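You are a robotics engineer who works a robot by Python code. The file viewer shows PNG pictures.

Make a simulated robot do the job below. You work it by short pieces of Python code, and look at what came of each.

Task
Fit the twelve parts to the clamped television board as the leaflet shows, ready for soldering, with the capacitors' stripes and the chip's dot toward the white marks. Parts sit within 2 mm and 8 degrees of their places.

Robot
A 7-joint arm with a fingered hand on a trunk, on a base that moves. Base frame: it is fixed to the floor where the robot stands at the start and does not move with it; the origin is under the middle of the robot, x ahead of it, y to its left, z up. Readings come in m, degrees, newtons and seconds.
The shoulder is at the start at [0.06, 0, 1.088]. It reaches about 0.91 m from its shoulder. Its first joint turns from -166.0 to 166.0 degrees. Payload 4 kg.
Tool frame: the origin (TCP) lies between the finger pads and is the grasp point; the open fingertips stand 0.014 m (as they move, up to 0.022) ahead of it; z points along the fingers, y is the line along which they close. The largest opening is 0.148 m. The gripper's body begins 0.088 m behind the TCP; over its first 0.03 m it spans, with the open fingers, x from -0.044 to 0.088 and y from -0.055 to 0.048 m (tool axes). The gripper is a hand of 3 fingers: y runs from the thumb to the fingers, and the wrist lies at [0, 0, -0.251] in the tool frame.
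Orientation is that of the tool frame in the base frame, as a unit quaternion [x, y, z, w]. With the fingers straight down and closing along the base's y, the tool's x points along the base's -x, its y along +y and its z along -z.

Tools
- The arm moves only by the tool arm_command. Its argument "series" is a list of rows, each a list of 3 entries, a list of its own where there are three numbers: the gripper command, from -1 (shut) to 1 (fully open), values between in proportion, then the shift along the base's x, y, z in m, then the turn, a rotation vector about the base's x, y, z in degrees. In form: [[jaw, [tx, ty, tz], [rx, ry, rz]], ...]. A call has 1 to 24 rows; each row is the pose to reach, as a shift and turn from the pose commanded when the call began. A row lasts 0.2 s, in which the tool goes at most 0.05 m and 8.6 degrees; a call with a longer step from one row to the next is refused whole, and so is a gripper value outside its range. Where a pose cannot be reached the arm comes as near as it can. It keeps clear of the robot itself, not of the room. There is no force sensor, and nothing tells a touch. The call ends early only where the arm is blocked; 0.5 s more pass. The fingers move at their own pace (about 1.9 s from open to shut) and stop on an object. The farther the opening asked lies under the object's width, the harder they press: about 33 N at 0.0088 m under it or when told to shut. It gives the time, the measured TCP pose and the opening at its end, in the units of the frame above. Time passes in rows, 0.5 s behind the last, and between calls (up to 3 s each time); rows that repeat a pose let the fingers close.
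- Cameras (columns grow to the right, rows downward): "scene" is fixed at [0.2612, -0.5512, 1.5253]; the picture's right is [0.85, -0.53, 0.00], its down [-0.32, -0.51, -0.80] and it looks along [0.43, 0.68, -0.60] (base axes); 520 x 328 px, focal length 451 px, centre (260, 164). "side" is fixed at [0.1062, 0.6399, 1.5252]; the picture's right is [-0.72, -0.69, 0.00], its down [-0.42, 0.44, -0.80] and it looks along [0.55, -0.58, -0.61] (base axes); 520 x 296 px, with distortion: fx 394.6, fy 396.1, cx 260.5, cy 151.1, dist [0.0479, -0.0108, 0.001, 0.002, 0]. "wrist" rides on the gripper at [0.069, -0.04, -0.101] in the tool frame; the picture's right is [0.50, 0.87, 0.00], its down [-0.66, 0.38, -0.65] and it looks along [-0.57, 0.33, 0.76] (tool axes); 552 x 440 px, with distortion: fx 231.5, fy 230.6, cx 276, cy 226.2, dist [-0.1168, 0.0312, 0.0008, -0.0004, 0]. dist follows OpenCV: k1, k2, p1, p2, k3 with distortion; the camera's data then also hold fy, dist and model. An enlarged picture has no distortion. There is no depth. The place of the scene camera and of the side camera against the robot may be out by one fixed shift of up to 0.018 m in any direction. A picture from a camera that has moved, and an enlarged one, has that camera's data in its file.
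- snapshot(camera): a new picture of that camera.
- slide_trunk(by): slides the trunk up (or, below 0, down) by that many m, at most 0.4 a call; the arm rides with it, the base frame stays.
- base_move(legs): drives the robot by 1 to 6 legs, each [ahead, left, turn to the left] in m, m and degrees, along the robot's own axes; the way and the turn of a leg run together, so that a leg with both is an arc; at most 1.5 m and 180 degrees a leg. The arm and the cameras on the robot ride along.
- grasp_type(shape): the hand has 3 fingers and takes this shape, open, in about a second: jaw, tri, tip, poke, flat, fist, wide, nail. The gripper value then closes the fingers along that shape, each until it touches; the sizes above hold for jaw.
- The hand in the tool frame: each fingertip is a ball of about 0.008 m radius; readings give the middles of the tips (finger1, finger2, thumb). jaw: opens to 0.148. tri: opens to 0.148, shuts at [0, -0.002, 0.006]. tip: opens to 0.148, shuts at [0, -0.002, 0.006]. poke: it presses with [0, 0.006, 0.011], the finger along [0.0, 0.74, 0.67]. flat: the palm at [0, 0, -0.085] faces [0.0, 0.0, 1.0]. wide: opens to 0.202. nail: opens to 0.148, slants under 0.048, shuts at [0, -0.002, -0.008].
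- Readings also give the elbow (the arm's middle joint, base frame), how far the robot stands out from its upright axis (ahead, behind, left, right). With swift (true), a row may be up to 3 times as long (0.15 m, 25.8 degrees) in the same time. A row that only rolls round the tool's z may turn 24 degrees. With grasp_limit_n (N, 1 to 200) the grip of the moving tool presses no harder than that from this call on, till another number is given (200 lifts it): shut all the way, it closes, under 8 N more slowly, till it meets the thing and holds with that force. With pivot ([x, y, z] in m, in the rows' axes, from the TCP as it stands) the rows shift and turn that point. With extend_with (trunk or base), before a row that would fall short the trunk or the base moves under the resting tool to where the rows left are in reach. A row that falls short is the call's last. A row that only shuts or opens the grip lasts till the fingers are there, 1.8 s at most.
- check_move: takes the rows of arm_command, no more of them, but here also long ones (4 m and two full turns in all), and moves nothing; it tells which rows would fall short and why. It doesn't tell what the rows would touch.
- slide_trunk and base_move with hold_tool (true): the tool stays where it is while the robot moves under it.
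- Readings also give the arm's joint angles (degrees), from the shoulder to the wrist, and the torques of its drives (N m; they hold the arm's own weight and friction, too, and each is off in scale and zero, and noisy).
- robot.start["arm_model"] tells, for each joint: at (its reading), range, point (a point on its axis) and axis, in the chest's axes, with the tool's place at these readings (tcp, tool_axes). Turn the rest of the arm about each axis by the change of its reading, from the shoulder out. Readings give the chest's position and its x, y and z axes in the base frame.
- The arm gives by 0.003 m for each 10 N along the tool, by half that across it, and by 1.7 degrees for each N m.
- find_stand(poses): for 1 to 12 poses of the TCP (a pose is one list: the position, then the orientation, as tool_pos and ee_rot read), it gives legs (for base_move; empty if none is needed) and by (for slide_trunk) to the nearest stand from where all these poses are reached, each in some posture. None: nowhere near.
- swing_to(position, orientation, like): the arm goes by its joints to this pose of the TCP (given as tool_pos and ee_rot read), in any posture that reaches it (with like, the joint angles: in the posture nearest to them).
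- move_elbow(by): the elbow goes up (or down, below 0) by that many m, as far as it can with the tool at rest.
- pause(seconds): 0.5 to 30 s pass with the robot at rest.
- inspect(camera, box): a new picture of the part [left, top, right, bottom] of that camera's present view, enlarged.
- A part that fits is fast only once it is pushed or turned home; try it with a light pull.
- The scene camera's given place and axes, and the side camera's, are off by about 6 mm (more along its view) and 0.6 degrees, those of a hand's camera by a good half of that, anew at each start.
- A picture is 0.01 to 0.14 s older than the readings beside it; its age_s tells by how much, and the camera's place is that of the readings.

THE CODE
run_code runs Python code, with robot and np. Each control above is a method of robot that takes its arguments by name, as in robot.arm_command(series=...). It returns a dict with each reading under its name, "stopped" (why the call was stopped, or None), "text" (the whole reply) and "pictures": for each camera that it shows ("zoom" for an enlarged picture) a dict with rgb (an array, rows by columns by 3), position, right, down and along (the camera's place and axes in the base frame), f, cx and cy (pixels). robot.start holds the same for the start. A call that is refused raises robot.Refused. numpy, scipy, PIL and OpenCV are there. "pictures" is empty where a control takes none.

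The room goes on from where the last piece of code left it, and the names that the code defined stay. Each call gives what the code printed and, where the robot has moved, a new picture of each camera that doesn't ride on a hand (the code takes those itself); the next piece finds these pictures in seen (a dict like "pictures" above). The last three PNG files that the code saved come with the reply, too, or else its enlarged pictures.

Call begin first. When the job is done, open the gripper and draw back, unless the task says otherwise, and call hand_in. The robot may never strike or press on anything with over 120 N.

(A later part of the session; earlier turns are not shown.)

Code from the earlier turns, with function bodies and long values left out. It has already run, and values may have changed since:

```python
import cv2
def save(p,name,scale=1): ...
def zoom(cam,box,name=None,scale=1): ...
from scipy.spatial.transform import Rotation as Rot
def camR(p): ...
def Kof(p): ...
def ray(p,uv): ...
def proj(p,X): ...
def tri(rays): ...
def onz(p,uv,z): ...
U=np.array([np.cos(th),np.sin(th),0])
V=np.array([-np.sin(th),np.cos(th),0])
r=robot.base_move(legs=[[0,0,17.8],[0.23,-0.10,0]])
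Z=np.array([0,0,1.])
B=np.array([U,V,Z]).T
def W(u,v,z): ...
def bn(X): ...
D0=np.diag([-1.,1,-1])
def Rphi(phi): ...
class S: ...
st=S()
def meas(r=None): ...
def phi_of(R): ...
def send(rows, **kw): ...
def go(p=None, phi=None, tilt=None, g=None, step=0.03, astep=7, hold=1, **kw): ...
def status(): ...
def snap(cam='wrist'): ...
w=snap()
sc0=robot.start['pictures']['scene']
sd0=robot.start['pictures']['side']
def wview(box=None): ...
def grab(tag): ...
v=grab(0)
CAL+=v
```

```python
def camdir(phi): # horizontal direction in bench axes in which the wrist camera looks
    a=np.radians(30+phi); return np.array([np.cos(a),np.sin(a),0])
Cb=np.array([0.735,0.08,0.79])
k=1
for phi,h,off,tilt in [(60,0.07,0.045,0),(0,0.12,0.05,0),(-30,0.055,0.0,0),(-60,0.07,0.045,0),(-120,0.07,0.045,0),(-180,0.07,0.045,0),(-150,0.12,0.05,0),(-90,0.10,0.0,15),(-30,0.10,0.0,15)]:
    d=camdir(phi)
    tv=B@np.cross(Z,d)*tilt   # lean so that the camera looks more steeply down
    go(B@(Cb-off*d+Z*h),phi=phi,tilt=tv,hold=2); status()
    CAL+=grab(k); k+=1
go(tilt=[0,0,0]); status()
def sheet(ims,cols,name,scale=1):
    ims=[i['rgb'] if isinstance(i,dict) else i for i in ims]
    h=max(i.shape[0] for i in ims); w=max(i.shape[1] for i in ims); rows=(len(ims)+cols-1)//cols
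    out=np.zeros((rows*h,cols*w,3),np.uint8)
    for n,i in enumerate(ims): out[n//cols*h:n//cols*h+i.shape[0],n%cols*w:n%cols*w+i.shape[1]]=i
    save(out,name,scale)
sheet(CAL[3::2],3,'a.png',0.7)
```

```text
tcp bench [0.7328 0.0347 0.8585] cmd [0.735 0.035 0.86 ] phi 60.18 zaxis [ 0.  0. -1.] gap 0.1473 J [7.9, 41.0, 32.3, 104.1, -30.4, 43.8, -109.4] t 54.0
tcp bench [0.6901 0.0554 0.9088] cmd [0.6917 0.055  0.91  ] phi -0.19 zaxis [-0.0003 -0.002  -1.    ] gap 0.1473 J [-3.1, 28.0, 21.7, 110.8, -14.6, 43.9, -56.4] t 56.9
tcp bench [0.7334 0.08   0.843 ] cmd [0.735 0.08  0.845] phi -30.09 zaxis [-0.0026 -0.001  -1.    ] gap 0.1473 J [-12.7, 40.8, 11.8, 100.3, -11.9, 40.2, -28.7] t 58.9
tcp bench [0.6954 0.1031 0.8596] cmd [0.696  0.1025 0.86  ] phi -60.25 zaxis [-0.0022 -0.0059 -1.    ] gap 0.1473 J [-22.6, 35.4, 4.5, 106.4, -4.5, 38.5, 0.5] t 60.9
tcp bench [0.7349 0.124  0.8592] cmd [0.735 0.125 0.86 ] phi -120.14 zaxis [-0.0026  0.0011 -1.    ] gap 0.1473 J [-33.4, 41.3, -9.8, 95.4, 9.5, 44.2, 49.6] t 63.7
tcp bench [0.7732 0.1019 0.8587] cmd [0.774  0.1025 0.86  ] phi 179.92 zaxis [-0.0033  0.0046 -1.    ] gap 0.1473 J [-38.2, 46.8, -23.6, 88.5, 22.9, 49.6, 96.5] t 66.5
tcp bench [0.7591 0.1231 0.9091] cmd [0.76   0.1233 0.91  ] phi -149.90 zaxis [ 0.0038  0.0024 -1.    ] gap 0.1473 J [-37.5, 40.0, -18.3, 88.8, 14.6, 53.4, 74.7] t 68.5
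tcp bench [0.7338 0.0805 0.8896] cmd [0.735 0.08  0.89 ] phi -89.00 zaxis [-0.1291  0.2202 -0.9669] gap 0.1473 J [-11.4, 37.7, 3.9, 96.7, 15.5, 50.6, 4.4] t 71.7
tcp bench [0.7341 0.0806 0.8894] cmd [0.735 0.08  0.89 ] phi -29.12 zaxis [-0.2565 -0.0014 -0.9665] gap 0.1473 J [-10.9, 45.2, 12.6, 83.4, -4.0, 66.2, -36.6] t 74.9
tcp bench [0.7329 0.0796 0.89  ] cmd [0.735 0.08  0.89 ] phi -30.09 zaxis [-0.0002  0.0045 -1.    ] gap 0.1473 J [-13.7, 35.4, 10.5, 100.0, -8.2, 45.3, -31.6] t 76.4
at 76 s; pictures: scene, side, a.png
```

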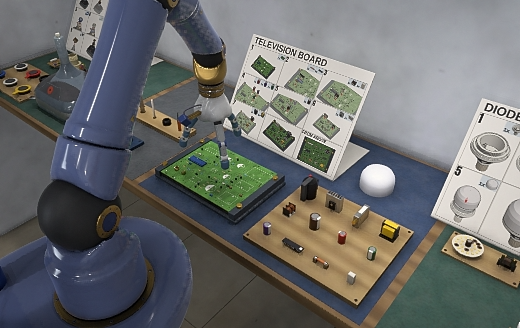

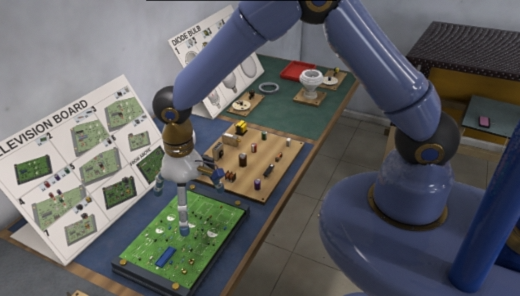

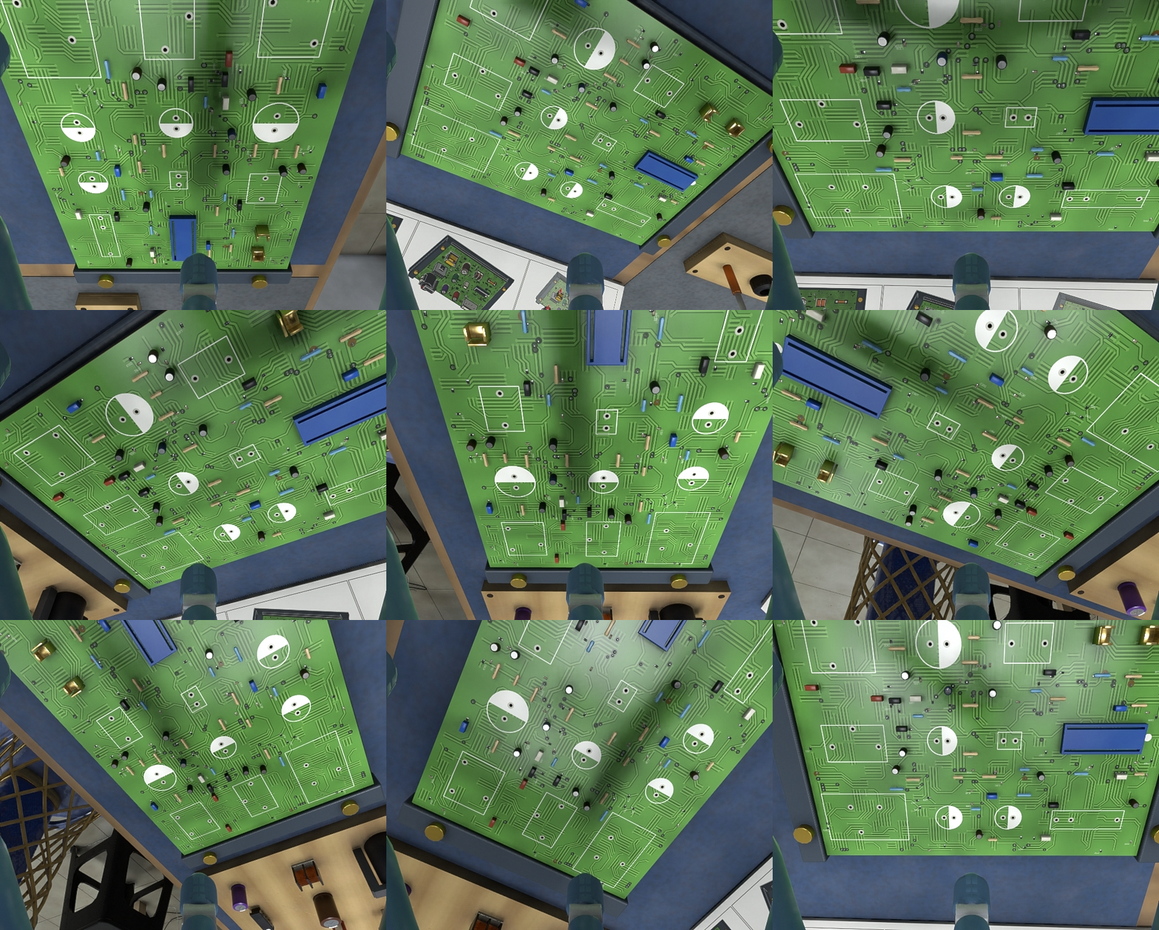

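```python
def ortho(p,c,z,size,res=0.0002):
    # top-down view: image up = +u, image left = +v ; c=(u,v) centre ; size=(du,dv)
    nu,nv=int(round(size[0]/res)),int(round(size[1]/res))
    uu=c[0]-(np.arange(nu)-(nu-1)/2)*res; vv=c[1]-(np.arange(nv)-(nv-1)/2)*res
    G=np.stack(np.broadcast_arrays(uu[:,None],vv[None,:],np.full((1,1),z)),-1).reshape(-1,3)@B.T
    Xc=(G-p['position'])@camR(p)
    x=Xc[:,0]/Xc[:,2]; y=Xc[:,1]/Xc[:,2]
    if 'dist' in p:
        k1,k2,p1,p2,k3=p['dist']; r2=x*x+y*y; q=1+k1*r2+k2*r2*r2
        x,y=x*q+2*p1*x*y+p2*(r2+2*x*x),y*q+p1*(r2+2*y*y)+2*p2*x*y
    mx=(x*p['f']+p['cx']-PIXOFF).reshape(nu,nv).astype('f4'); my=(y*p.get('fy',p['f'])+p['cy']-PIXOFF).reshape(nu,nv).astype('f4')
    return cv2.remap(p['rgb'],mx,my,cv2.INTER_CUBIC)
PIXOFF=0.0
o=ortho(CAL[5],(0.735,0.08),0.792,(0.2,0.28),0.00025)
o2=ortho(CAL[4],(0.735,0.08),0.792,(0.2,0.28),0.00025)
o=np.where(o.sum(2,keepdims=True)==0,o2,o)
save(o,'a.png')
o=ortho(CAL[15],(0.735,0.08),0.792,(0.2,0.28),0.00025)
o2=ortho(CAL[14],(0.735,0.08),0.792,(0.2,0.28),0.00025)
o=np.where(o.sum(2,keepdims=True)==0,o2,o)
save(o,'b.png')
```

```text
at 76 s; pictures: a.png, b.png
```

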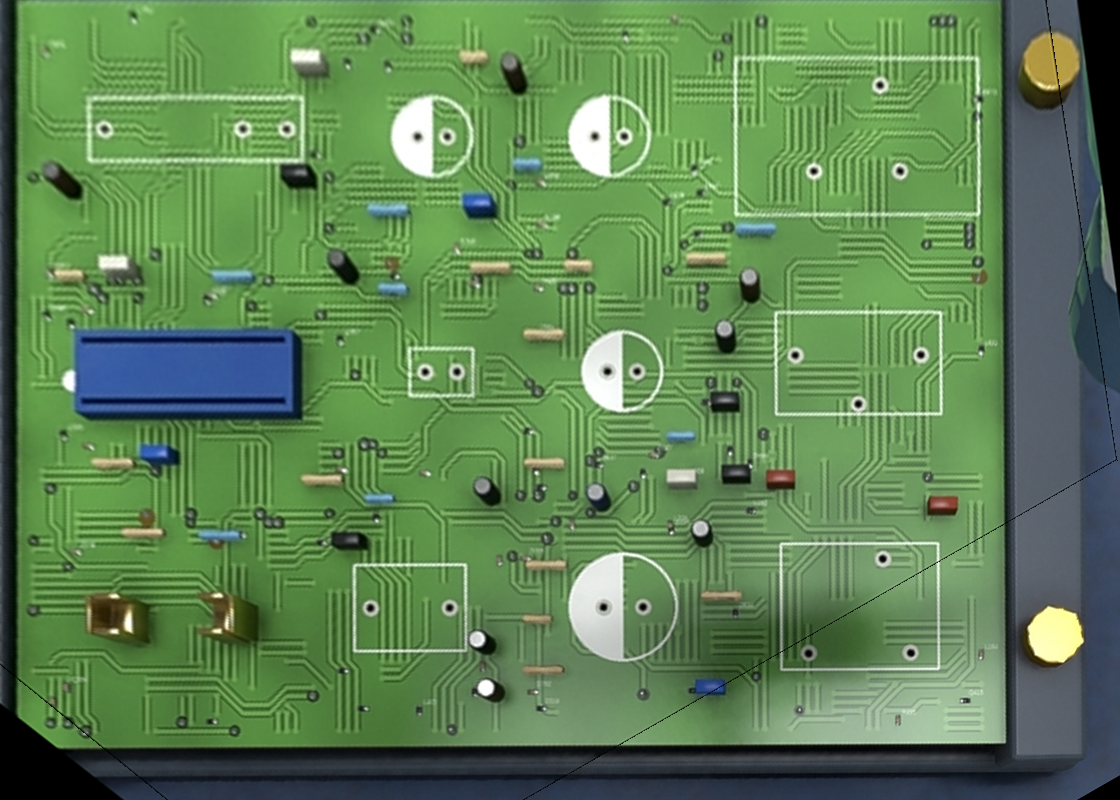

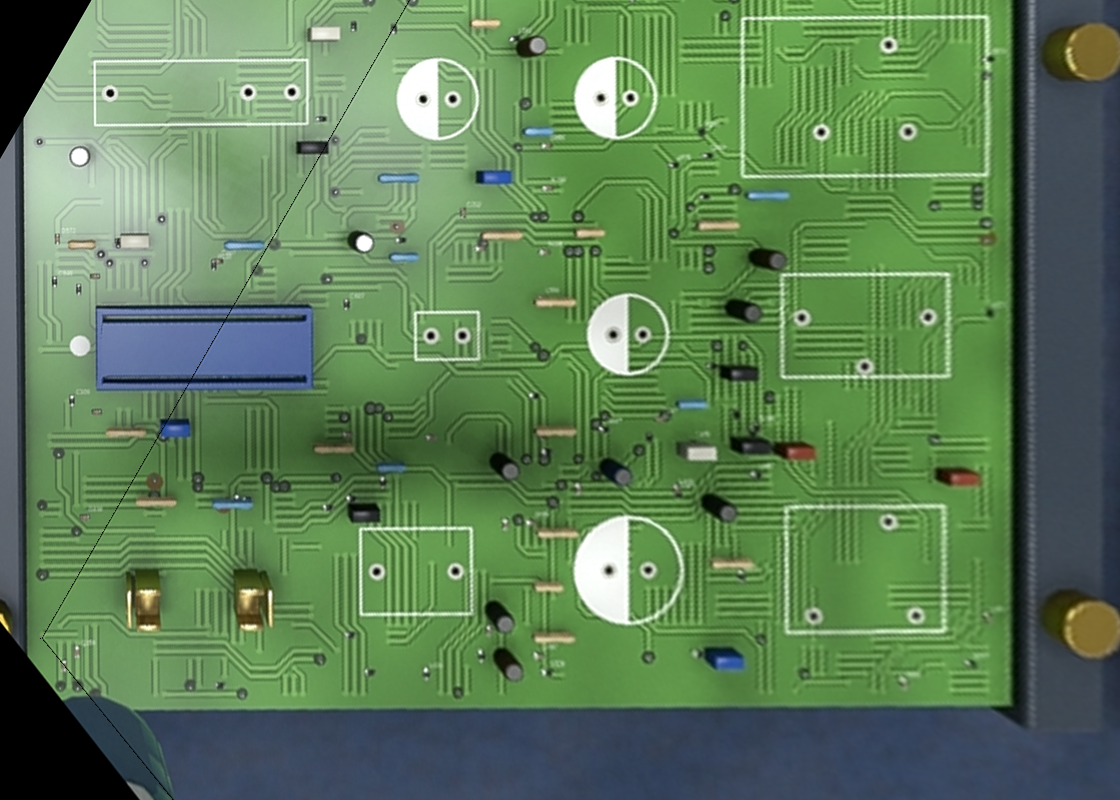

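```python
from scipy.optimize import least_squares
from scipy import ndimage as ndi
Hpx={'tuner':[(105,129),(243,129),(287,129)],'red':[(417,136),(447,136)],'purple':[(595,136),(624,136)],'fly':[(880,85),(814,171),(900,171)],'xtal':[(425,372),(457,372)],'green':[(607,371),(637,371)],'sink':[(796,355),(921,355),(858,404)],'choke':[(370,608),(450,608)],'brown':[(603,607),(643,607)],'yellow':[(883,559),(809,653),(911,653)]}
HN=[k for k in Hpx for _ in Hpx[k]]
H0=np.array([[0.735-(y-399.5)*0.00025,0.08-(x-559.5)*0.00025] for k in Hpx for x,y in Hpx[k]])
def holetemplate(res):
    n=int(0.0022/res); yy,xx=np.mgrid[-n:n+1,-n:n+1]; rr=np.hypot(xx,yy)*res
    T=np.where(rr<0.00095,0,np.where(rr<0.0021,1.,0.7)).astype('f4'); return cv2.GaussianBlur(T,(0,0),0.0002/res)
def subpix(m,y,x):
    if 0<y<m.shape[0]-1 and 0<x<m.shape[1]-1:
        dy=0.5*(m[y-1,x]-m[y+1,x])/(m[y-1,x]-2*m[y,x]+m[y+1,x]-1e-12); dx=0.5*(m[y,x-1]-m[y,x+1])/(m[y,x-1]-2*m[y,x]+m[y,x+1]-1e-12)
        return y+dy,x+dx
    return y,x
def findholes(p,H,z,search=0.014,thr=0.75,loc=0.0025):
    res=0.0002; c=(0.735,0.08); size=(0.23,0.30)
    o=ortho(p,c,z,size,res); g=o[...,0].astype('f4')*0.5+o[...,2]*0.5
    T=holetemplate(res); n=T.shape[0]//2
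    m=np.pad(cv2.matchTemplate(g.astype('f4'),T,cv2.TM_CCOEFF_NORMED),n)
    valid=ndi.minimum_filter(o.sum(2)>0,2*n+7); m=np.where(valid,m,0)
    nu,nv=m.shape
    iy=(c[0]-H[:,0])/res+(nu-1)/2; ix=(c[1]-H[:,1])/res+(nv-1)/2
    mm=ndi.maximum_filter(np.clip(m-0.6,0,1),9); s=int(search/res)
    acc=np.zeros((2*s+1,2*s+1)); mp=np.pad(mm,s+2)
    for y,x in zip(iy.round().astype(int),ix.round().astype(int)): acc+=mp[y+2:y+2*s+3,x+2:x+2*s+3]
    acc=ndi.gaussian_filter(acc,2)
    dy,dx=np.array(np.unravel_index(acc.argmax(),acc.shape))-s
    out={}; L=int(loc/res)
    for j,(y,x) in enumerate(zip(iy.round().astype(int)+dy,ix.round().astype(int)+dx)):
        if y-L<0 or x-L<0: continue
        sub=m[y-L:y+L+1,x-L:x+L+1]
        if sub.size==0 or sub.max()<thr: continue
        a,b=np.unravel_index(sub.argmax(),sub.shape); yy,xx=subpix(m,y-L+a,x-L+b)
        X=W(c[0]-(yy-(nu-1)/2)*res,c[1]-(xx-(nv-1)/2)*res,z)
        out[j]=proj(p,X)[0]
    return out
OBS=[findholes(p,H0,0.792) for p in CAL]
print([len(o) for o in OBS])
def corr(p,x):
    q=dict(p); R=camR(p); q['position']=np.array(p['position'])+R@x[:3]; R2=R@Rot.from_rotvec(x[3:6]).as_matrix()
    q['right'],q['down'],q['along']=R2.T; return q
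def resid(x,free=False):
    H=x[7:7+2*len(H0)].reshape(-1,2); P=np.c_[H,np.full(len(H),x[6])]@B.T
    out=[]
    for p,o in zip(CAL,OBS):
        if not o: continue
        q=corr(p,x[:6])
        if free:
            q=corr(q,x[7+2*len(H0):].reshape(-1,6)[p['tag']])
        out.append((proj(q,P[list(o)])-np.array(list(o.values()))).ravel())
    if free: out.append((x[7+2*len(H0):].reshape(-1,6)/np.array([3e-4]*3+[1.5e-3]*3)*0.2).ravel())
    return np.concatenate(out)
x0=np.r_[np.zeros(6),0.792,H0.ravel()]
s1=least_squares(resid,x0,loss='soft_l1',x_scale=1e-3); print(s1.x[:7],np.degrees(s1.x[3:6]),np.sqrt(np.mean(s1.fun**2)),np.median(abs(s1.fun)))
s2=least_squares(lambda x:resid(x,True),np.r_[s1.x,np.zeros(60)],loss='soft_l1',f_scale=0.3,x_scale=1e-3); print(s2.x[:7],np.degrees(s2.x[3:6]),np.sqrt(np.mean(s2.fun**2)),np.median(abs(s2.fun)))
print(s2.x[-60:].reshape(-1,6)*np.array([1e3]*3+[57.3]*3))
Hb=s2.x[7:7+2*len(H0)].reshape(-1,2)
for n,h in zip(HN,Hb): print(n,h*1000)
```

```text
[1, 11, 2, 7, 5, 9, 0, 6, 0, 12, 1, 10, 0, 8, 3, 9, 1, 2, 0, 0]
[-0.0003  0.0089 -0.0082  0.0035 -0.0115 -0.0044  0.7988] [ 0.1999 -0.6612 -0.2545] 1.5297551859599086 0.4827907944827814
[-0.0008  0.0123 -0.0159 -0.0025 -0.0127  0.0063  0.8063] [-0.1421 -0.7287  0.3607] 1.267921835253848 0.033050748796711105
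[[ 0.1527 -0.0889 -0.0017  0.076   0.0433 -0.0132]
 [ 0.1944  0.04    0.5104 -0.0177  0.094   0.0361]
 [-0.2482 -0.0412 -0.7518  0.0045 -0.0895 -0.0574]
 [-0.1163  0.5064 -0.1606 -0.2023 -0.0503  0.0812]
 [-0.1284  0.049   0.107  -0.0064 -0.0266 -0.0143]
 [ 0.1855  0.1289 -0.6997 -0.0863  0.0836  0.0223]
 [-0.1868 -0.2059 -0.0349  0.0516 -0.0588 -0.013 ]
 [ 0.1723  0.0239  0.1242 -0.0117  0.047   0.0035]
 [-0.0296 -0.3136  0.7897  0.151  -0.0325 -0.0378]
 [ 0.      0.      0.      0.      0.      0.    ]]
tuner [810.8005 193.6829]
tuner [810.5558 158.1786]
tuner [810.4912 146.9523]
red [808.1547 113.2468]
red [808.3868 105.9496]
purple [807.8615  67.6022]
purple [807.8031  60.0635]
fly [820.5305  -6.2514]
fly [798.3114  11.1636]
fly [798.15   -11.0717]
xtal [747.3707 111.9897]
xtal [747.3074 103.8831]
green [744.0841 201.0213]
green [746.9951  57.5136]
sink [750.7336  16.603 ]
sink [750.5043 -15.8586]
sink [737.9476   0.4755]
choke [733.6897 257.023 ]
choke [686.5694 106.123 ]
brown [526.5985 -23.3398]
brown [686.2811  56.5448]
yellow [697.975   -5.2919]
yellow [673.9153  14.1647]
yellow [673.6351 -12.1751]
at 76 s; pictures: none, as the robot has not moved
```

```python
sheet([ortho(CAL[5],H0[j],0.792,(0.012,0.012),0.00005) for j in [0,3,4,7,10,14,16,17,19,20,21,22]],6,'a.png',0.8)
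o=ortho(CAL[5],H0[17],0.792,(0.008,0.008),0.0002); print(o[20,:,0]); print(o[20,:,2])
```

```text
[187 153 109  80  72  75  77  79  89 114 139 169 186 179 146  97  58  27   3   0   0   8  30  55  94 142 179 201 200 174 134 101  92 102 114 119 112
  96  75  58]
[178 144  98  67  59  60  62  64  75 101 127 158 176 171 140  92  54  24   3   0   0   7  28  52  89 136 173 193 191 164 122  86  75  84  95  99  92
  76  56  39]
at 76 s; pictures: a.png
```

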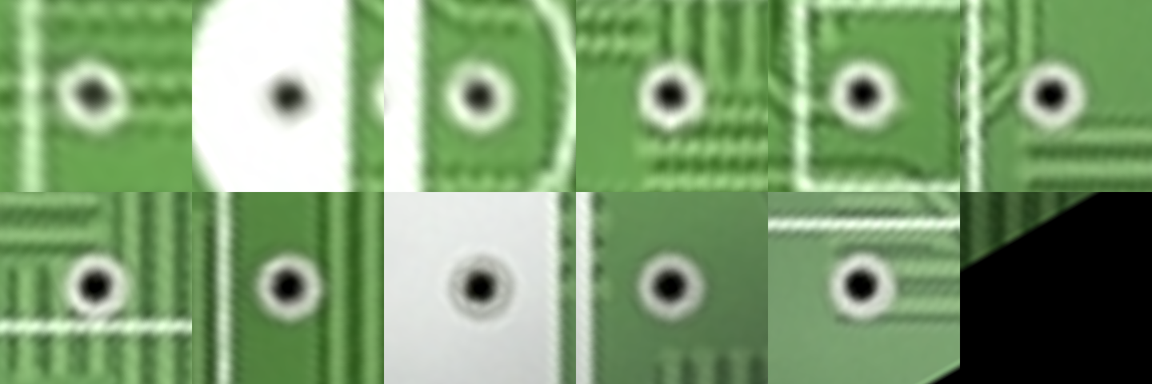

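```python
def holetemplate(res):
    n=int(round(0.0014/res)); N=n+8; yy,xx=np.mgrid[-N:N+1,-N:N+1]; rr=np.hypot(xx,yy)*res
    T=np.where(rr<0.00098,0,np.where(rr<0.0020,1.,0.55)).astype('f4'); return cv2.GaussianBlur(T,(0,0),0.0003/res)[8:-8,8:-8]
def findholes(p,H,z,search=0.014,thr=0.8,loc=0.002,c=(0.735,0.08),size=(0.23,0.30),amp=45):
    res=0.0002
    o=ortho(p,c,z,size,res); g=(o[...,0].astype('f4')*0.5+o[...,2]*0.5).astype('f4')
    T=holetemplate(res); n=T.shape[0]//2
    m=np.pad(cv2.matchTemplate(g,T,cv2.TM_CCOEFF_NORMED),n)
    T0=T-T.mean(); a=np.pad(cv2.matchTemplate(g,T0/(T0**2).sum(),cv2.TM_CCORR),n)
    valid=ndi.minimum_filter(ndi.binary_closing(o.sum(2)>0,iterations=6),2*n+7); m=np.where(valid&(a>amp),m,0)
    nu,nv=m.shape
    iy=(c[0]-H[:,0])/res+(nu-1)/2; ix=(c[1]-H[:,1])/res+(nv-1)/2
    dy=dx=0
    if search>0:
        mm=ndi.maximum_filter(np.clip(m-0.7,0,1)*np.clip(a/150,0,1),9); s=int(search/res)
        acc=np.zeros((2*s+1,2*s+1)); mp=np.pad(mm,s+2)
        for y,x in zip(iy.round().astype(int),ix.round().astype(int)): acc+=mp[y+2:y+2*s+3,x+2:x+2*s+3]
        acc=ndi.gaussian_filter(acc,2)
        dy,dx=np.array(np.unravel_index(acc.argmax(),acc.shape))-s
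    out={}; L=int(loc/res)
    for j,(y,x) in enumerate(zip(iy.round().astype(int)+dy,ix.round().astype(int)+dx)):
        if y-L<0 or x-L<0: continue
        sub=m[y-L:y+L+1,x-L:x+L+1]
        if sub.size==0 or sub.max()<thr: continue
        a_,b=np.unravel_index(sub.argmax(),sub.shape); yy,xx=subpix(m,y-L+a_,x-L+b)
        X=W(c[0]-(yy-(nu-1)/2)*res,c[1]-(xx-(nv-1)/2)*res,z)
        out[j]=proj(p,X)[0]
    return out
OBS=[findholes(p,H0,0.792) for p in CAL]
print([len(o) for o in OBS])
s1=least_squares(resid,x0,loss='soft_l1',x_scale=1e-3); print(s1.x[:7],np.degrees(s1.x[3:6]),np.sqrt(np.mean(s1.fun**2)),np.median(abs(s1.fun)))
Hb=s1.x[7:].reshape(-1,2)
OBS=[findholes(corr(p,s1.x),Hb,s1.x[6],search=0.002,loc=0.001) for p in CAL]
OBS=[{j:uv for j,uv in o.items()} for o in OBS]
print([len(o) for o in OBS])
s1=least_squares(resid,s1.x,loss='soft_l1',x_scale=1e-3); print(s1.x[:7],np.degrees(s1.x[3:6]),np.sqrt(np.mean(s1.fun**2)),np.median(abs(s1.fun)))
s2=least_squares(lambda x:resid(x,True),np.r_[s1.x,np.zeros(60)],loss='soft_l1',f_scale=0.3,x_scale=1e-3); print(s2.x[:7],np.degrees(s2.x[3:6]),np.sqrt(np.mean(s2.fun**2)),np.median(abs(s2.fun)))
print(s2.x[-60:].reshape(-1,6)*np.array([1e3]*3+[57.3]*3))
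Hb=s2.x[7:7+2*len(H0)].reshape(-1,2)
for n,h in zip(HN,Hb): print(n,h*1000)
```

```text
[12, 23, 15, 19, 17, 22, 13, 18, 8, 23, 9, 23, 13, 20, 16, 21, 13, 22, 14, 22]
[-0.0007  0.0026  0.0011  0.0039 -0.0109 -0.0077  0.7899] [ 0.2225 -0.627  -0.4428] 1.1427997427685024 0.7423868660803379
[12, 23, 15, 19, 17, 22, 13, 18, 8, 23, 9, 21, 13, 20, 16, 21, 13, 22, 14, 22]
[-0.0007  0.0026  0.0012  0.0041 -0.0112 -0.0081  0.7899] [ 0.2337 -0.6398 -0.4631] 1.130702902807047 0.72282043403942
[-0.0022  0.0011 -0.0019 -0.003  -0.0056 -0.0021  0.7894] [-0.1702 -0.319  -0.1212] 0.08308555522803573 0.026912570483716536
[[ 0.3058 -0.1154  0.4052  0.0855  0.0663 -0.0241]
 [ 0.3742  0.0653  0.9551 -0.0062  0.0843  0.0159]
 [-0.4958 -0.1358 -0.1731  0.0546 -0.0186 -0.0716]
 [ 0.406   0.7641 -0.1979 -0.0688 -0.0203  0.0723]
 [-0.2968 -0.1404  0.3029 -0.0034  0.0486 -0.0285]
 [ 0.2887  0.0072 -1.0086 -0.0707  0.0492  0.0365]
 [-0.2868 -0.328  -0.1243  0.0357 -0.0746 -0.0158]
 [ 0.1775 -0.0588  0.3093  0.0248 -0.002  -0.0084]
 [-0.133   0.9589  0.0029 -0.0625 -0.0154  0.0523]
 [-0.402  -0.1807 -0.5328  0.0084 -0.1612 -0.0248]]
tuner [808.9148 193.8038]
tuner [809.0672 158.5637]
tuner [809.1079 147.4785]
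red [807.2412 113.9945]
red [807.2713 106.4336]
purple [807.4355  68.6686]
purple [807.457   61.1097]
fly [820.8105  -4.5347]
fly [798.6019  12.495 ]
fly [798.6868  -9.6431]
xtal [746.8296 111.9831]
xtal [746.8618 103.9285]
green [747.0436  65.415 ]
green [747.0607  57.8653]
sink [751.2553  17.3479]
sink [751.3825 -14.8781]
sink [738.7415   1.1812]
choke [686.3582 125.859 ]
choke [686.4461 105.7139]
brown [686.6094  66.4425]
brown [686.6455  56.3642]
yellow [698.9784  -5.0023]
yellow [674.7674  14.0112]
yellow [674.8464 -12.1633]
at 76 s; pictures: none, as the robot has not moved
```

```python
idx={k:[i for i,n in enumerate(HN) if n==k] for k in Hpx}
d=lambda a,b:np.linalg.norm(Hb[a]-Hb[b])*1000
pairs=[(0,2,46),(1,2,11),(3,4,7.5),(5,6,7.5),(8,9,22),(10,11,8),(12,13,7.5),(14,15,32),(17,18,20),(19,20,10),(22,23,26)]
for a,b,n in pairs: print(round(d(a,b),3),n,round(d(a,b)/n,4))
scl=sum(d(a,b) for a,b,n in pairs)/sum(n for a,b,n in pairs); print(scl)
ang=np.arctan2((Hb[0]-Hb[2])[0]+(Hb[3]-Hb[6])[0]+(Hb[17]-Hb[20])[0]+(Hb[10]-Hb[13])[0],(Hb[0]-Hb[2])[1]+(Hb[3]-Hb[6])[1]+(Hb[17]-Hb[20])[1]+(Hb[10]-Hb[13])[1]); print(np.degrees(ang))
c0=Hb[12:14].mean(0); R2=np.array([[np.cos(ang),-np.sin(ang)],[np.sin(ang),np.cos(ang)]])
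Hl=(Hb-c0)@R2.T/scl
for n,h in zip(HN,Hl): print(n,(h*1000).round(2))
```

```text
46.326 46 1.0071
11.085 11 1.0077
7.561 7.5 1.0081
7.559 7.5 1.0079
22.138 22 1.0063
8.055 8 1.0068
7.55 7.5 1.0066
32.226 32 1.0071
20.145 20 1.0073
10.078 10 1.0078
26.175 26 1.0067
1.007080078082856
-0.23846711402203213
tuner [ 61.97 130.98]
tuner [61.98 95.98]
tuner [61.97 84.98]
red [59.98 51.74]
red [59.98 44.23]
purple [59.99  6.73]
purple [59.98 -0.78]
fly [ 72.97 -66.01]
fly [ 50.98 -49.01]
fly [ 50.98 -70.99]
xtal [-0.01 49.99]
xtal [-0.01 41.99]
green [0.01 3.75]
green [-0.01 -3.75]
sink [  3.99 -44.  ]
sink [  3.98 -76.  ]
sink [ -8.5 -60. ]
choke [-60.    64.02]
choke [-60.    44.01]
brown [-60.     5.02]
brown [-60.    -4.99]
yellow [-48.01 -65.97]
yellow [-71.97 -46.99]
yellow [-72.   -72.99]
at 76 s; pictures: none, as the robot has not moved
```

```python
HL=np.round(Hl*4000)/4000; HL3=np.c_[HL,np.zeros(len(HL))]
def T_(R,p):
    T=np.eye(4);T[:3,:3]=R;T[:3,3]=p;return T
inv=np.linalg.inv
def camT(p): return T_(camR(p),p['position'])
def vec2T(x): return T_(Rot.from_rotvec(x[3:6]).as_matrix(),x[:3])
def T2vec(T): return np.r_[T[:3,3],Rot.from_matrix(T[:3,:3]).as_rotvec()]
def app(T,P): return np.asarray(P)@T[:3,:3].T+T[:3,3]
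def withT(p,T):
    q=dict(p); q['position']=T[:3,3].copy(); q['right'],q['down'],q['along']=T[:3,:3].T; return q
TB0=T_(B@Rot.from_euler('z',0.238,degrees=True).as_matrix(),W(c0[0],c0[1],0.7894))
def pnp(views,obs,P,T0):
    # camera pose in the object's frame
    def f(x):
        T=T0@vec2T(x)
        return np.concatenate([(proj(withT(p,T),P[list(o)])-np.array(list(o.values()))).ravel() for p,o in zip(views,obs) if o])
    s=least_squares(f,np.zeros(6),loss='soft_l1',f_scale=0.2,x_scale=1e-3); return T0@vec2T(s.x),np.median(abs(s.fun)),len(s.fun)//2
PN=[]
for k in range(10):
    T,e,n=pnp(CAL[2*k:2*k+2],OBS[2*k:2*k+2],HL3,inv(TB0)@camT(CAL[2*k])); PN.append(T); print(k,round(e,3),n,end='; ')
# nominal mount
Xn=np.mean([inv(T_(p['tool'][1],p['tool'][0]))@camT(p) for p in CAL],0); print(Xn)
u_,_,vt=np.linalg.svd(Xn[:3,:3]); Xn[:3,:3]=u_@vt
def fitHE(tools,PN,sp=5e-4,sr=2e-3,verbose=True):
    def f(x):
        X=Xn@vec2T(x[:6]); TB=TB0@vec2T(np.r_[x[6:9],0,0,x[9]])
        return np.concatenate([T2vec(inv(t)@TB@P@inv(X))/np.array([sp]*3+[sr]*3) for t,P in zip(tools,PN)])
    s=least_squares(f,np.zeros(10),x_scale=1e-3)
    E=s.fun.reshape(-1,6)*np.array([sp*1e3]*3+[sr*57.3]*3)
    if verbose: print(s.x[:3]*1e3,np.degrees(s.x[3:6]),s.x[6:9]*1e3,np.degrees(s.x[9])); print(E.round(2)); print('std',E.std(0)); print('sig',np.sqrt(np.diag(inv(s.jac.T@s.jac)))*1e3)
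    return Xn@vec2T(s.x[:6]),TB0@vec2T(np.r_[s.x[6:9],0,0,s.x[9]])
print('readings'); Xr,TBr=fitHE([camT(p)@inv(Xn) for p in CAL[::2]],PN)
print('commands'); Xc,TBc=fitHE([T_(p['cmd'][1],p['cmd'][0]) for p in CAL[::2]],PN)
```

```text
0 0.035 35; 1 0.029 34; 2 0.027 39; 3 0.024 31; 4 0.024 31; 5 0.017 30; 6 0.023 33; 7 0.021 37; 8 0.028 35; 9 0.022 36; [[ 0.5006 -0.6554 -0.5655  0.069 ]
 [ 0.8657  0.3781  0.328  -0.0397]
 [-0.0012 -0.6538  0.7567 -0.0999]
 [ 0.      0.      0.      1.    ]]
readings
[-2.1162  1.2017 -0.7326] [-0.1729 -0.355  -0.0866] [-0.0817  0.1367  0.3906] -0.05184133119791751
[[ 0.21  0.48  0.5   0.01  0.08 -0.07]
 [-0.35  0.86  0.63 -0.04  0.04 -0.04]
 [-0.06 -0.65  0.37  0.05  0.02 -0.05]
 [-0.09  0.46 -0.9  -0.06 -0.03  0.07]
 [-0.21 -0.12  0.27 -0.04  0.02 -0.07]
 [ 0.72  0.16 -0.93 -0.07 -0.04  0.  ]
 [ 0.16 -0.61  0.14  0.06 -0.02  0.04]
 [ 0.05  0.29  0.62  0.04 -0.   -0.  ]
 [-0.68  0.2  -0.62 -0.04  0.01  0.04]
 [ 0.25 -1.07 -0.09  0.09 -0.08  0.08]]
std [0.3607 0.574  0.5757 0.0552 0.0433 0.0523]
sig [0.563  0.9945 1.2386 0.6327 3.0254 3.8487 0.1948 0.1768 1.5762 4.8391]
commands
[-1.1867  0.2437  0.5925] [-0.1736 -0.6684  0.1326] [ 0.815  -0.7759 -0.4056] -0.38857660342717887
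[[-0.34 -0.85 -0.59 -0.09 -0.04  0.13]
 [ 0.19  0.34 -0.06 -0.04  0.01 -0.11]
 [ 0.04  0.19 -0.2  -0.03  0.06  0.09]
 [-0.02 -0.22 -0.06 -0.03  0.11 -0.03]
 [ 0.09  0.09  0.23  0.15 -0.15  0.05]
 [-0.03  0.09  0.02  0.07  0.05 -0.03]
 [-0.17 -0.3   0.92  0.13 -0.11 -0.08]
 [-0.06  0.26  0.17 -0.04  0.21 -0.08]
 [ 0.3  -0.21 -0.22 -0.17 -0.11 -0.02]
 [-0.    0.6  -0.2   0.04 -0.04  0.08]]
std [0.1689 0.3856 0.374  0.0944 0.107  0.0801]
sig [0.5619 0.9944 1.2386 0.6326 3.0188 3.8403 0.1947 0.1767 1.5762 4.8282]
at 76 s; pictures: none, as the robot has not moved
```

```python
def fitHE2(views,PN,verbose=True):
    rd=[camT(p)@inv(Xn) for p in views]; cm=[T_(p['cmd'][1],p['cmd'][0]) for p in views]
    def f(x):
        X=Xn@vec2T(x[:6]); TB=TB0@vec2T(np.r_[x[6:9],0,0,x[9]]); out=[]
        for a,c,P in zip(rd,cm,PN):
            T=TB@P@inv(X)
            out+=[(T[:3,3]-a[:3,3])/6e-4,T2vec(inv(a)@T)[3:]/9e-4,(T[:3,3]-c[:3,3]-x[10:13])/4e-4]
        out+=[x[:3]/3e-3,x[3:6]/6e-3]
        return np.concatenate(out)
    s=least_squares(f,np.zeros(13),x_scale=1e-3)
    if verbose: print(s.x[:3]*1e3,np.degrees(s.x[3:6]),s.x[6:9]*1e3,np.degrees(s.x[9]),s.x[10:]*1e3); print('rms',np.sqrt((s.fun[:-6].reshape(-1,9)**2).mean(0))); print('sig',np.sqrt(np.diag(inv(s.jac.T@s.jac)))*1e3)
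    return Xn@vec2T(s.x[:6]),TB0@vec2T(np.r_[s.x[6:9],0,0,s.x[9]]),s.x[10:13]
XH,TB,COFF=fitHE2(CAL[::2],PN); print(XH,TB,bn(TB[:3,3]))
def toolT(p):
    a=camT(p)@inv(Xn); a[:3,3]=0.3*a[:3,3]+0.7*(p['cmd'][0]+COFF); return a
def fix(p):  # best camera pose from the robot's own data
    q=withT(p,toolT(p)@XH); q['toolT']=toolT(p); return q
go(W(0.70,-0.26,0.90),phi=-30,hold=2); status()
TR=[fix(p) for p in grab(0)]
save(TR[0],'a.png',1.5); save(TR[1],'b.png',2)
```

```text
[-1.7517  0.532   0.2001] [-0.1719 -0.4609  0.0504] [-0.1304  0.1417 -0.7514] -0.22655213587838569 [-1.2247  0.5596 -0.8299]
rms [0.5904 1.0354 0.9379 1.0496 0.7835 0.9875 0.668  0.8504 0.9431]
sig [0.2737 0.6244 0.7786 0.2844 1.4018 1.7845 0.2004 0.1965 1.0034 2.2507 0.228  0.228  0.228 ]
[[ 0.4954 -0.6542 -0.5715  0.0677]
 [ 0.8686  0.3764  0.3222 -0.041 ]
 [ 0.0043 -0.656   0.7547 -0.1001]
 [ 0.      0.      0.      1.    ]] [[ 0.9521 -0.3059  0.      0.6923]
 [ 0.3059  0.9521  0.      0.2872]
 [ 0.      0.      1.      0.7886]
 [ 0.      0.      0.      1.    ]] [0.7469 0.0618 0.7886]
tcp bench [ 0.6976 -0.2596  0.8993] cmd [ 0.7  -0.26  0.9 ] phi -30.09 zaxis [-0.002   0.0053 -1.    ] gap 0.1473 J [28.7, 29.2, 8.3, 108.9, -5.7, 42.4, -76.8] t 79.4
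at 80 s; pictures: scene, side, a.png, b.png
```

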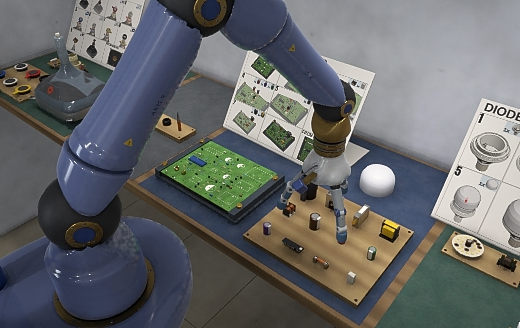

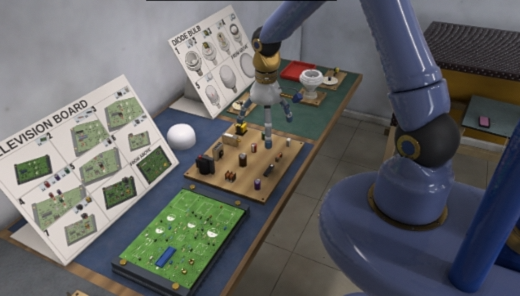

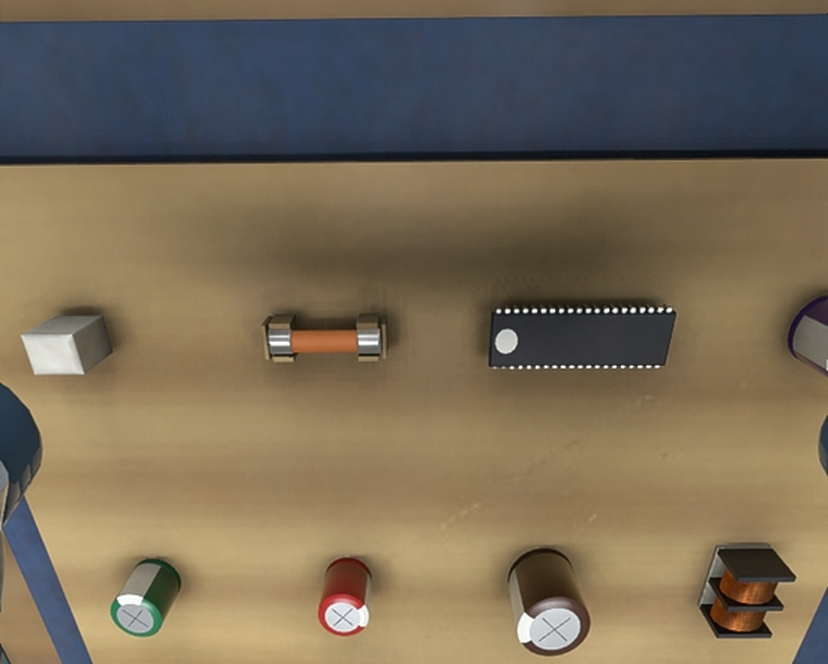

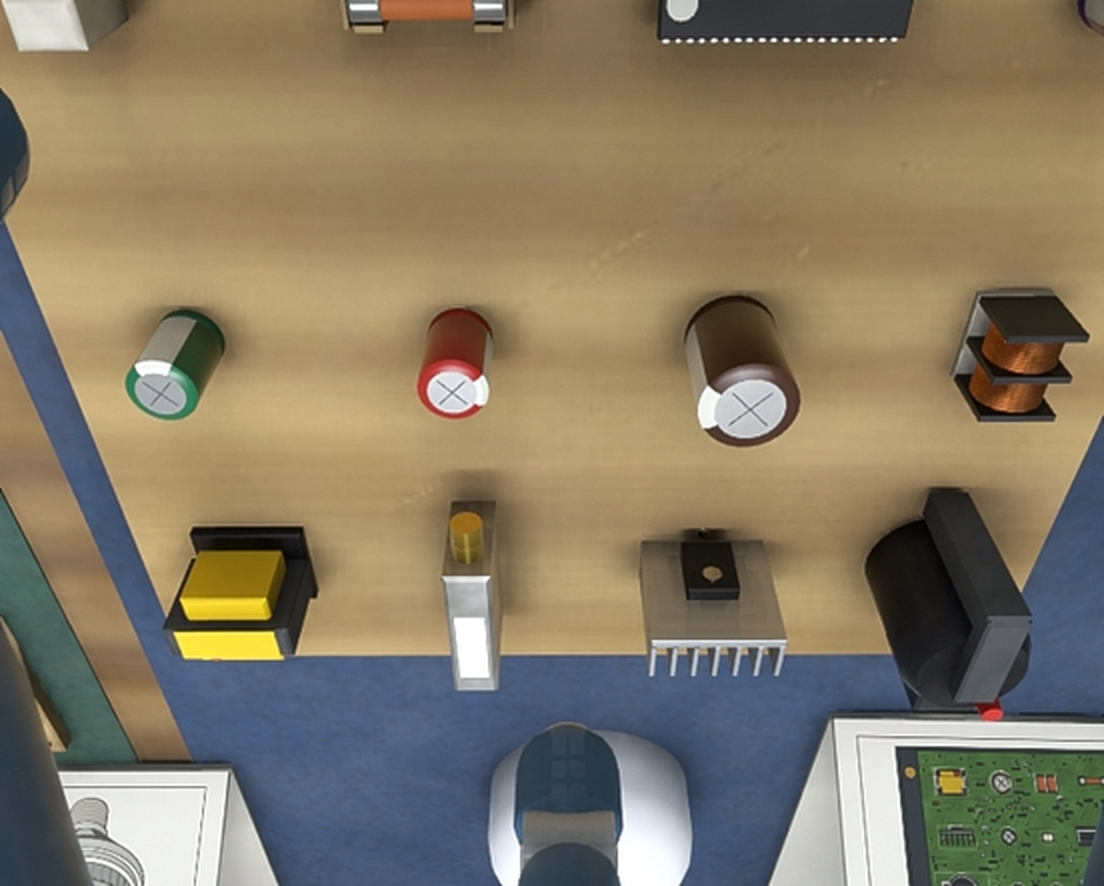

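```python
def boxat(X,half,p=None):
    # zoom box round world point X in the present wrist view
    pt,Rt=meas(); q=withT(w,T_(Rt,pt)@XH); uv=proj(q,X)[0]
    hw,hh=half,half*440/552
    cx=np.clip(uv[0],hw,552-hw); cy=np.clip(uv[1],hh,440-hh)
    return [round(cx-hw),round(cy-hh),round(cx+hw),round(cy+hh)]
def look(X,half=46): return fix(wview(boxat(X,half)))
go(W(0.80,-0.08,0.93),phi=-30,tilt=-V*20,hold=2); status()
p=snap(); save(np.rot90(p['rgb'],2).copy(),'a.png',1.5)
p=look(W(0.95,-0.085,0.81),55); save(np.rot90(p['rgb'],2).copy(),'b.png',2)
p=look(W(0.95,0.055,0.81),55); save(np.rot90(p['rgb'],2).copy(),'c.png',2)
```

```text
tcp bench [ 0.7975 -0.0803  0.9283] cmd [ 0.8  -0.08  0.93] phi -28.28 zaxis [ 0.343   0.0015 -0.9393] gap 0.1473 J [4.0, 25.3, 7.1, 112.1, -9.7, 23.0, -49.6] t 81.8
at 82 s; pictures: scene, side, a.png, b.png, c.png
```

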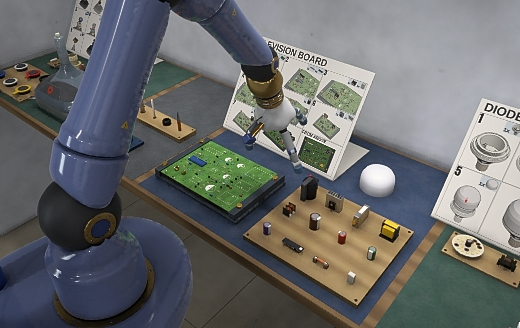

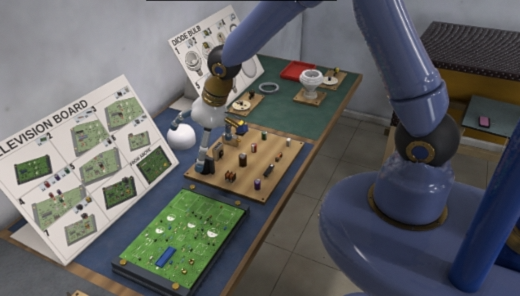

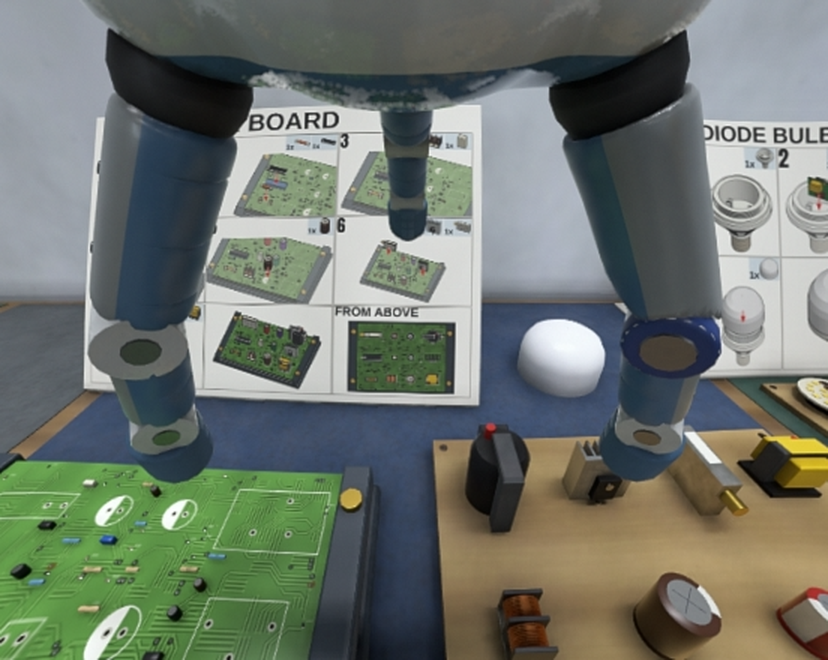

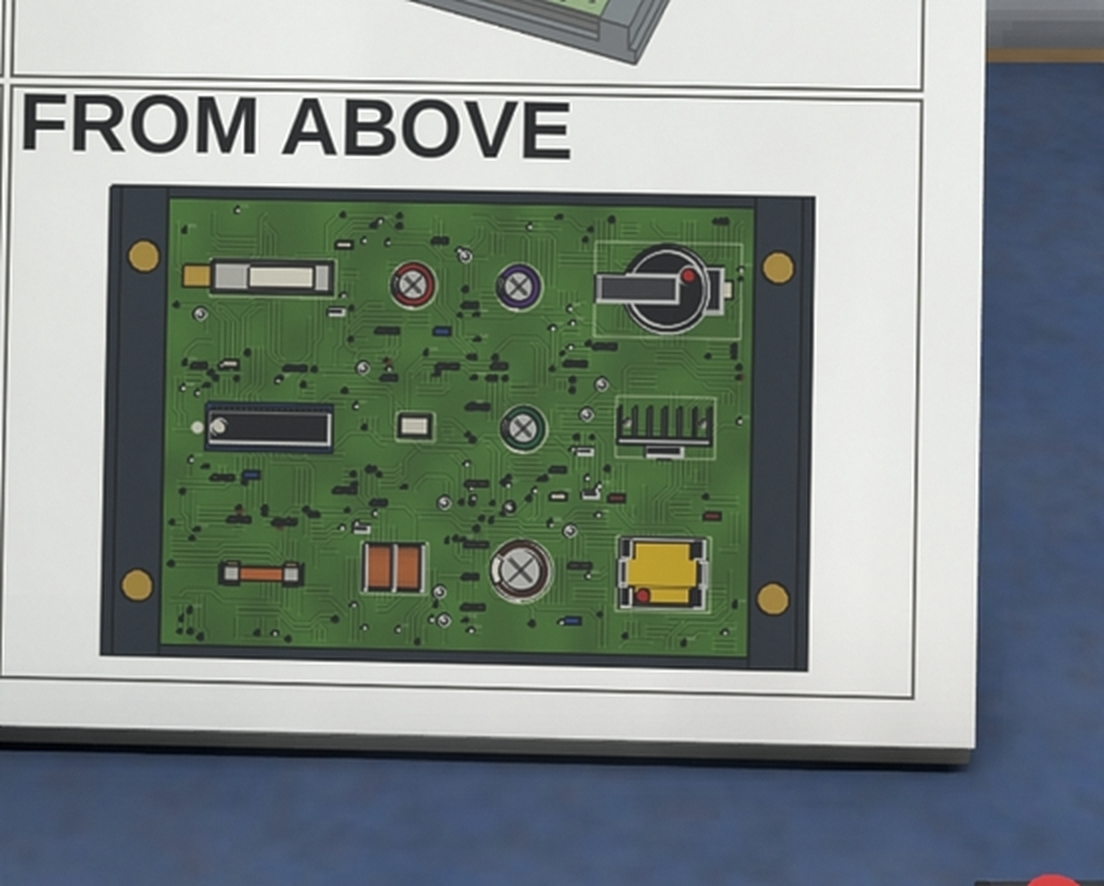

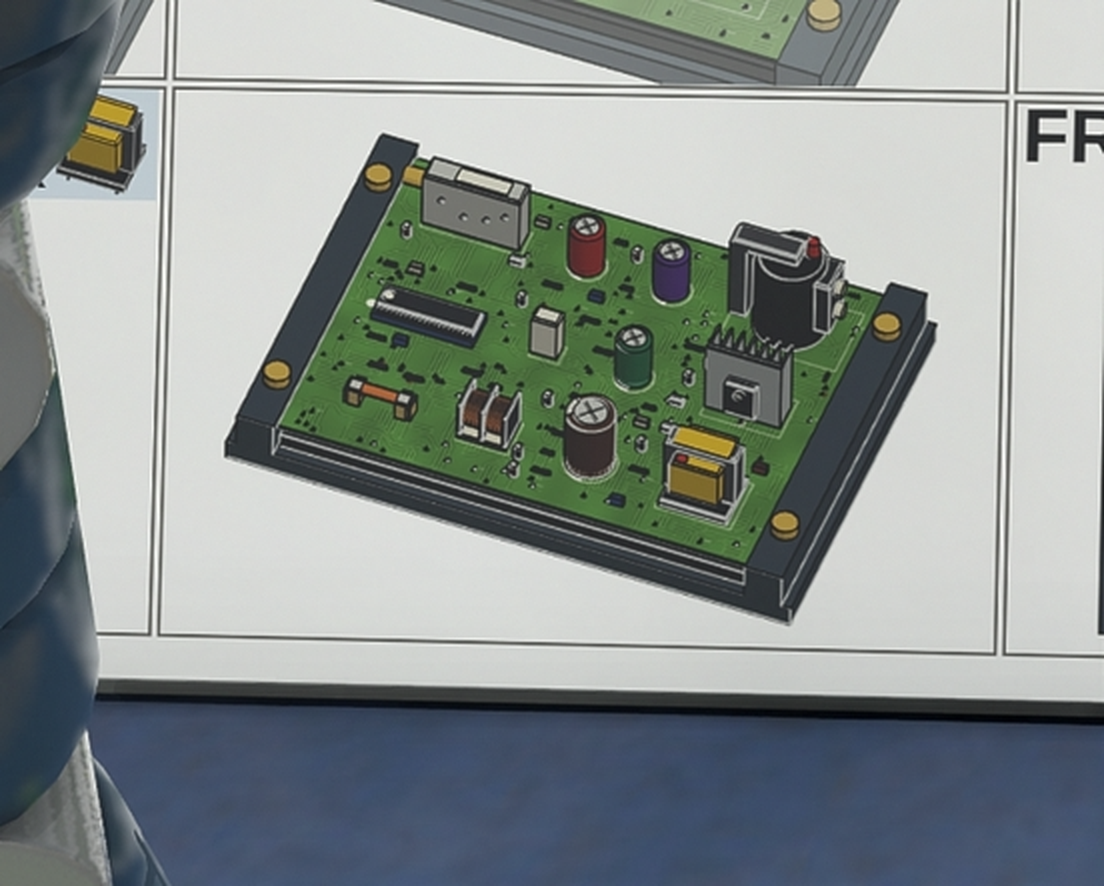

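```python
parts0={'xtal':(0.7346,-0.148,0.79),'fuse':(0.7124,-0.0792,0.785),'chip':(0.692,-0.010,0.785),'purple':(0.6676,0.0609,0.793),'green':(0.8147,-0.1212,0.793),'red':(0.7918,-0.0514,0.793),'brown':(0.7694,0.0181,0.797),'choke':(0.749,0.0871,0.79),'yellow':(0.8942,-0.0962,0.797),'tuner':(0.8742,-0.0253,0.795),'sink':(0.8494,0.0446,0.80),'fly':(0.826,0.115,0.805)}
for k,x in parts0.items(): print(k,bn(np.array(x)))
PV={k:[] for k in parts0}
def survey(names,half=46):
    for k in names:
        p=look(np.array(parts0[k]),half); p['name']=k; PV[k].append(p)
go(W(0.74,-0.15,0.93),tilt=[0,0,0])
go(W(0.625,-0.255,0.87),phi=-30,hold=3); status()
survey(['xtal','fuse','chip','purple'])
up=lambda p:np.rot90(p['rgb'],2).copy()
sheet([up(PV[k][-1]) for k in ['xtal','fuse','chip','purple']],2,'a.png')
```

```text
xtal [ 0.6542 -0.3655  0.79  ]
fuse [ 0.6541 -0.2932  0.785 ]
chip [ 0.6558 -0.2211  0.785 ]
purple [ 0.6543 -0.1461  0.793 ]
green [ 0.7386 -0.3644  0.793 ]
red [ 0.7382 -0.291   0.793 ]
brown [ 0.7381 -0.218   0.797 ]
choke [ 0.7398 -0.146   0.79  ]
yellow [ 0.822  -0.3649  0.797 ]
tuner [ 0.8246 -0.2913  0.795 ]
sink [ 0.8224 -0.2172  0.8   ]
fly [ 0.8216 -0.143   0.805 ]
tcp bench [ 0.6242 -0.2542  0.87  ] cmd [ 0.625 -0.255  0.87 ] phi -29.86 zaxis [ 0.  0. -1.] gap 0.1473 J [31.7, 24.4, 7.3, 125.1, -5.7, 30.8, -79.9] t 85.1
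at 85 s; pictures: scene, side, a.png
```

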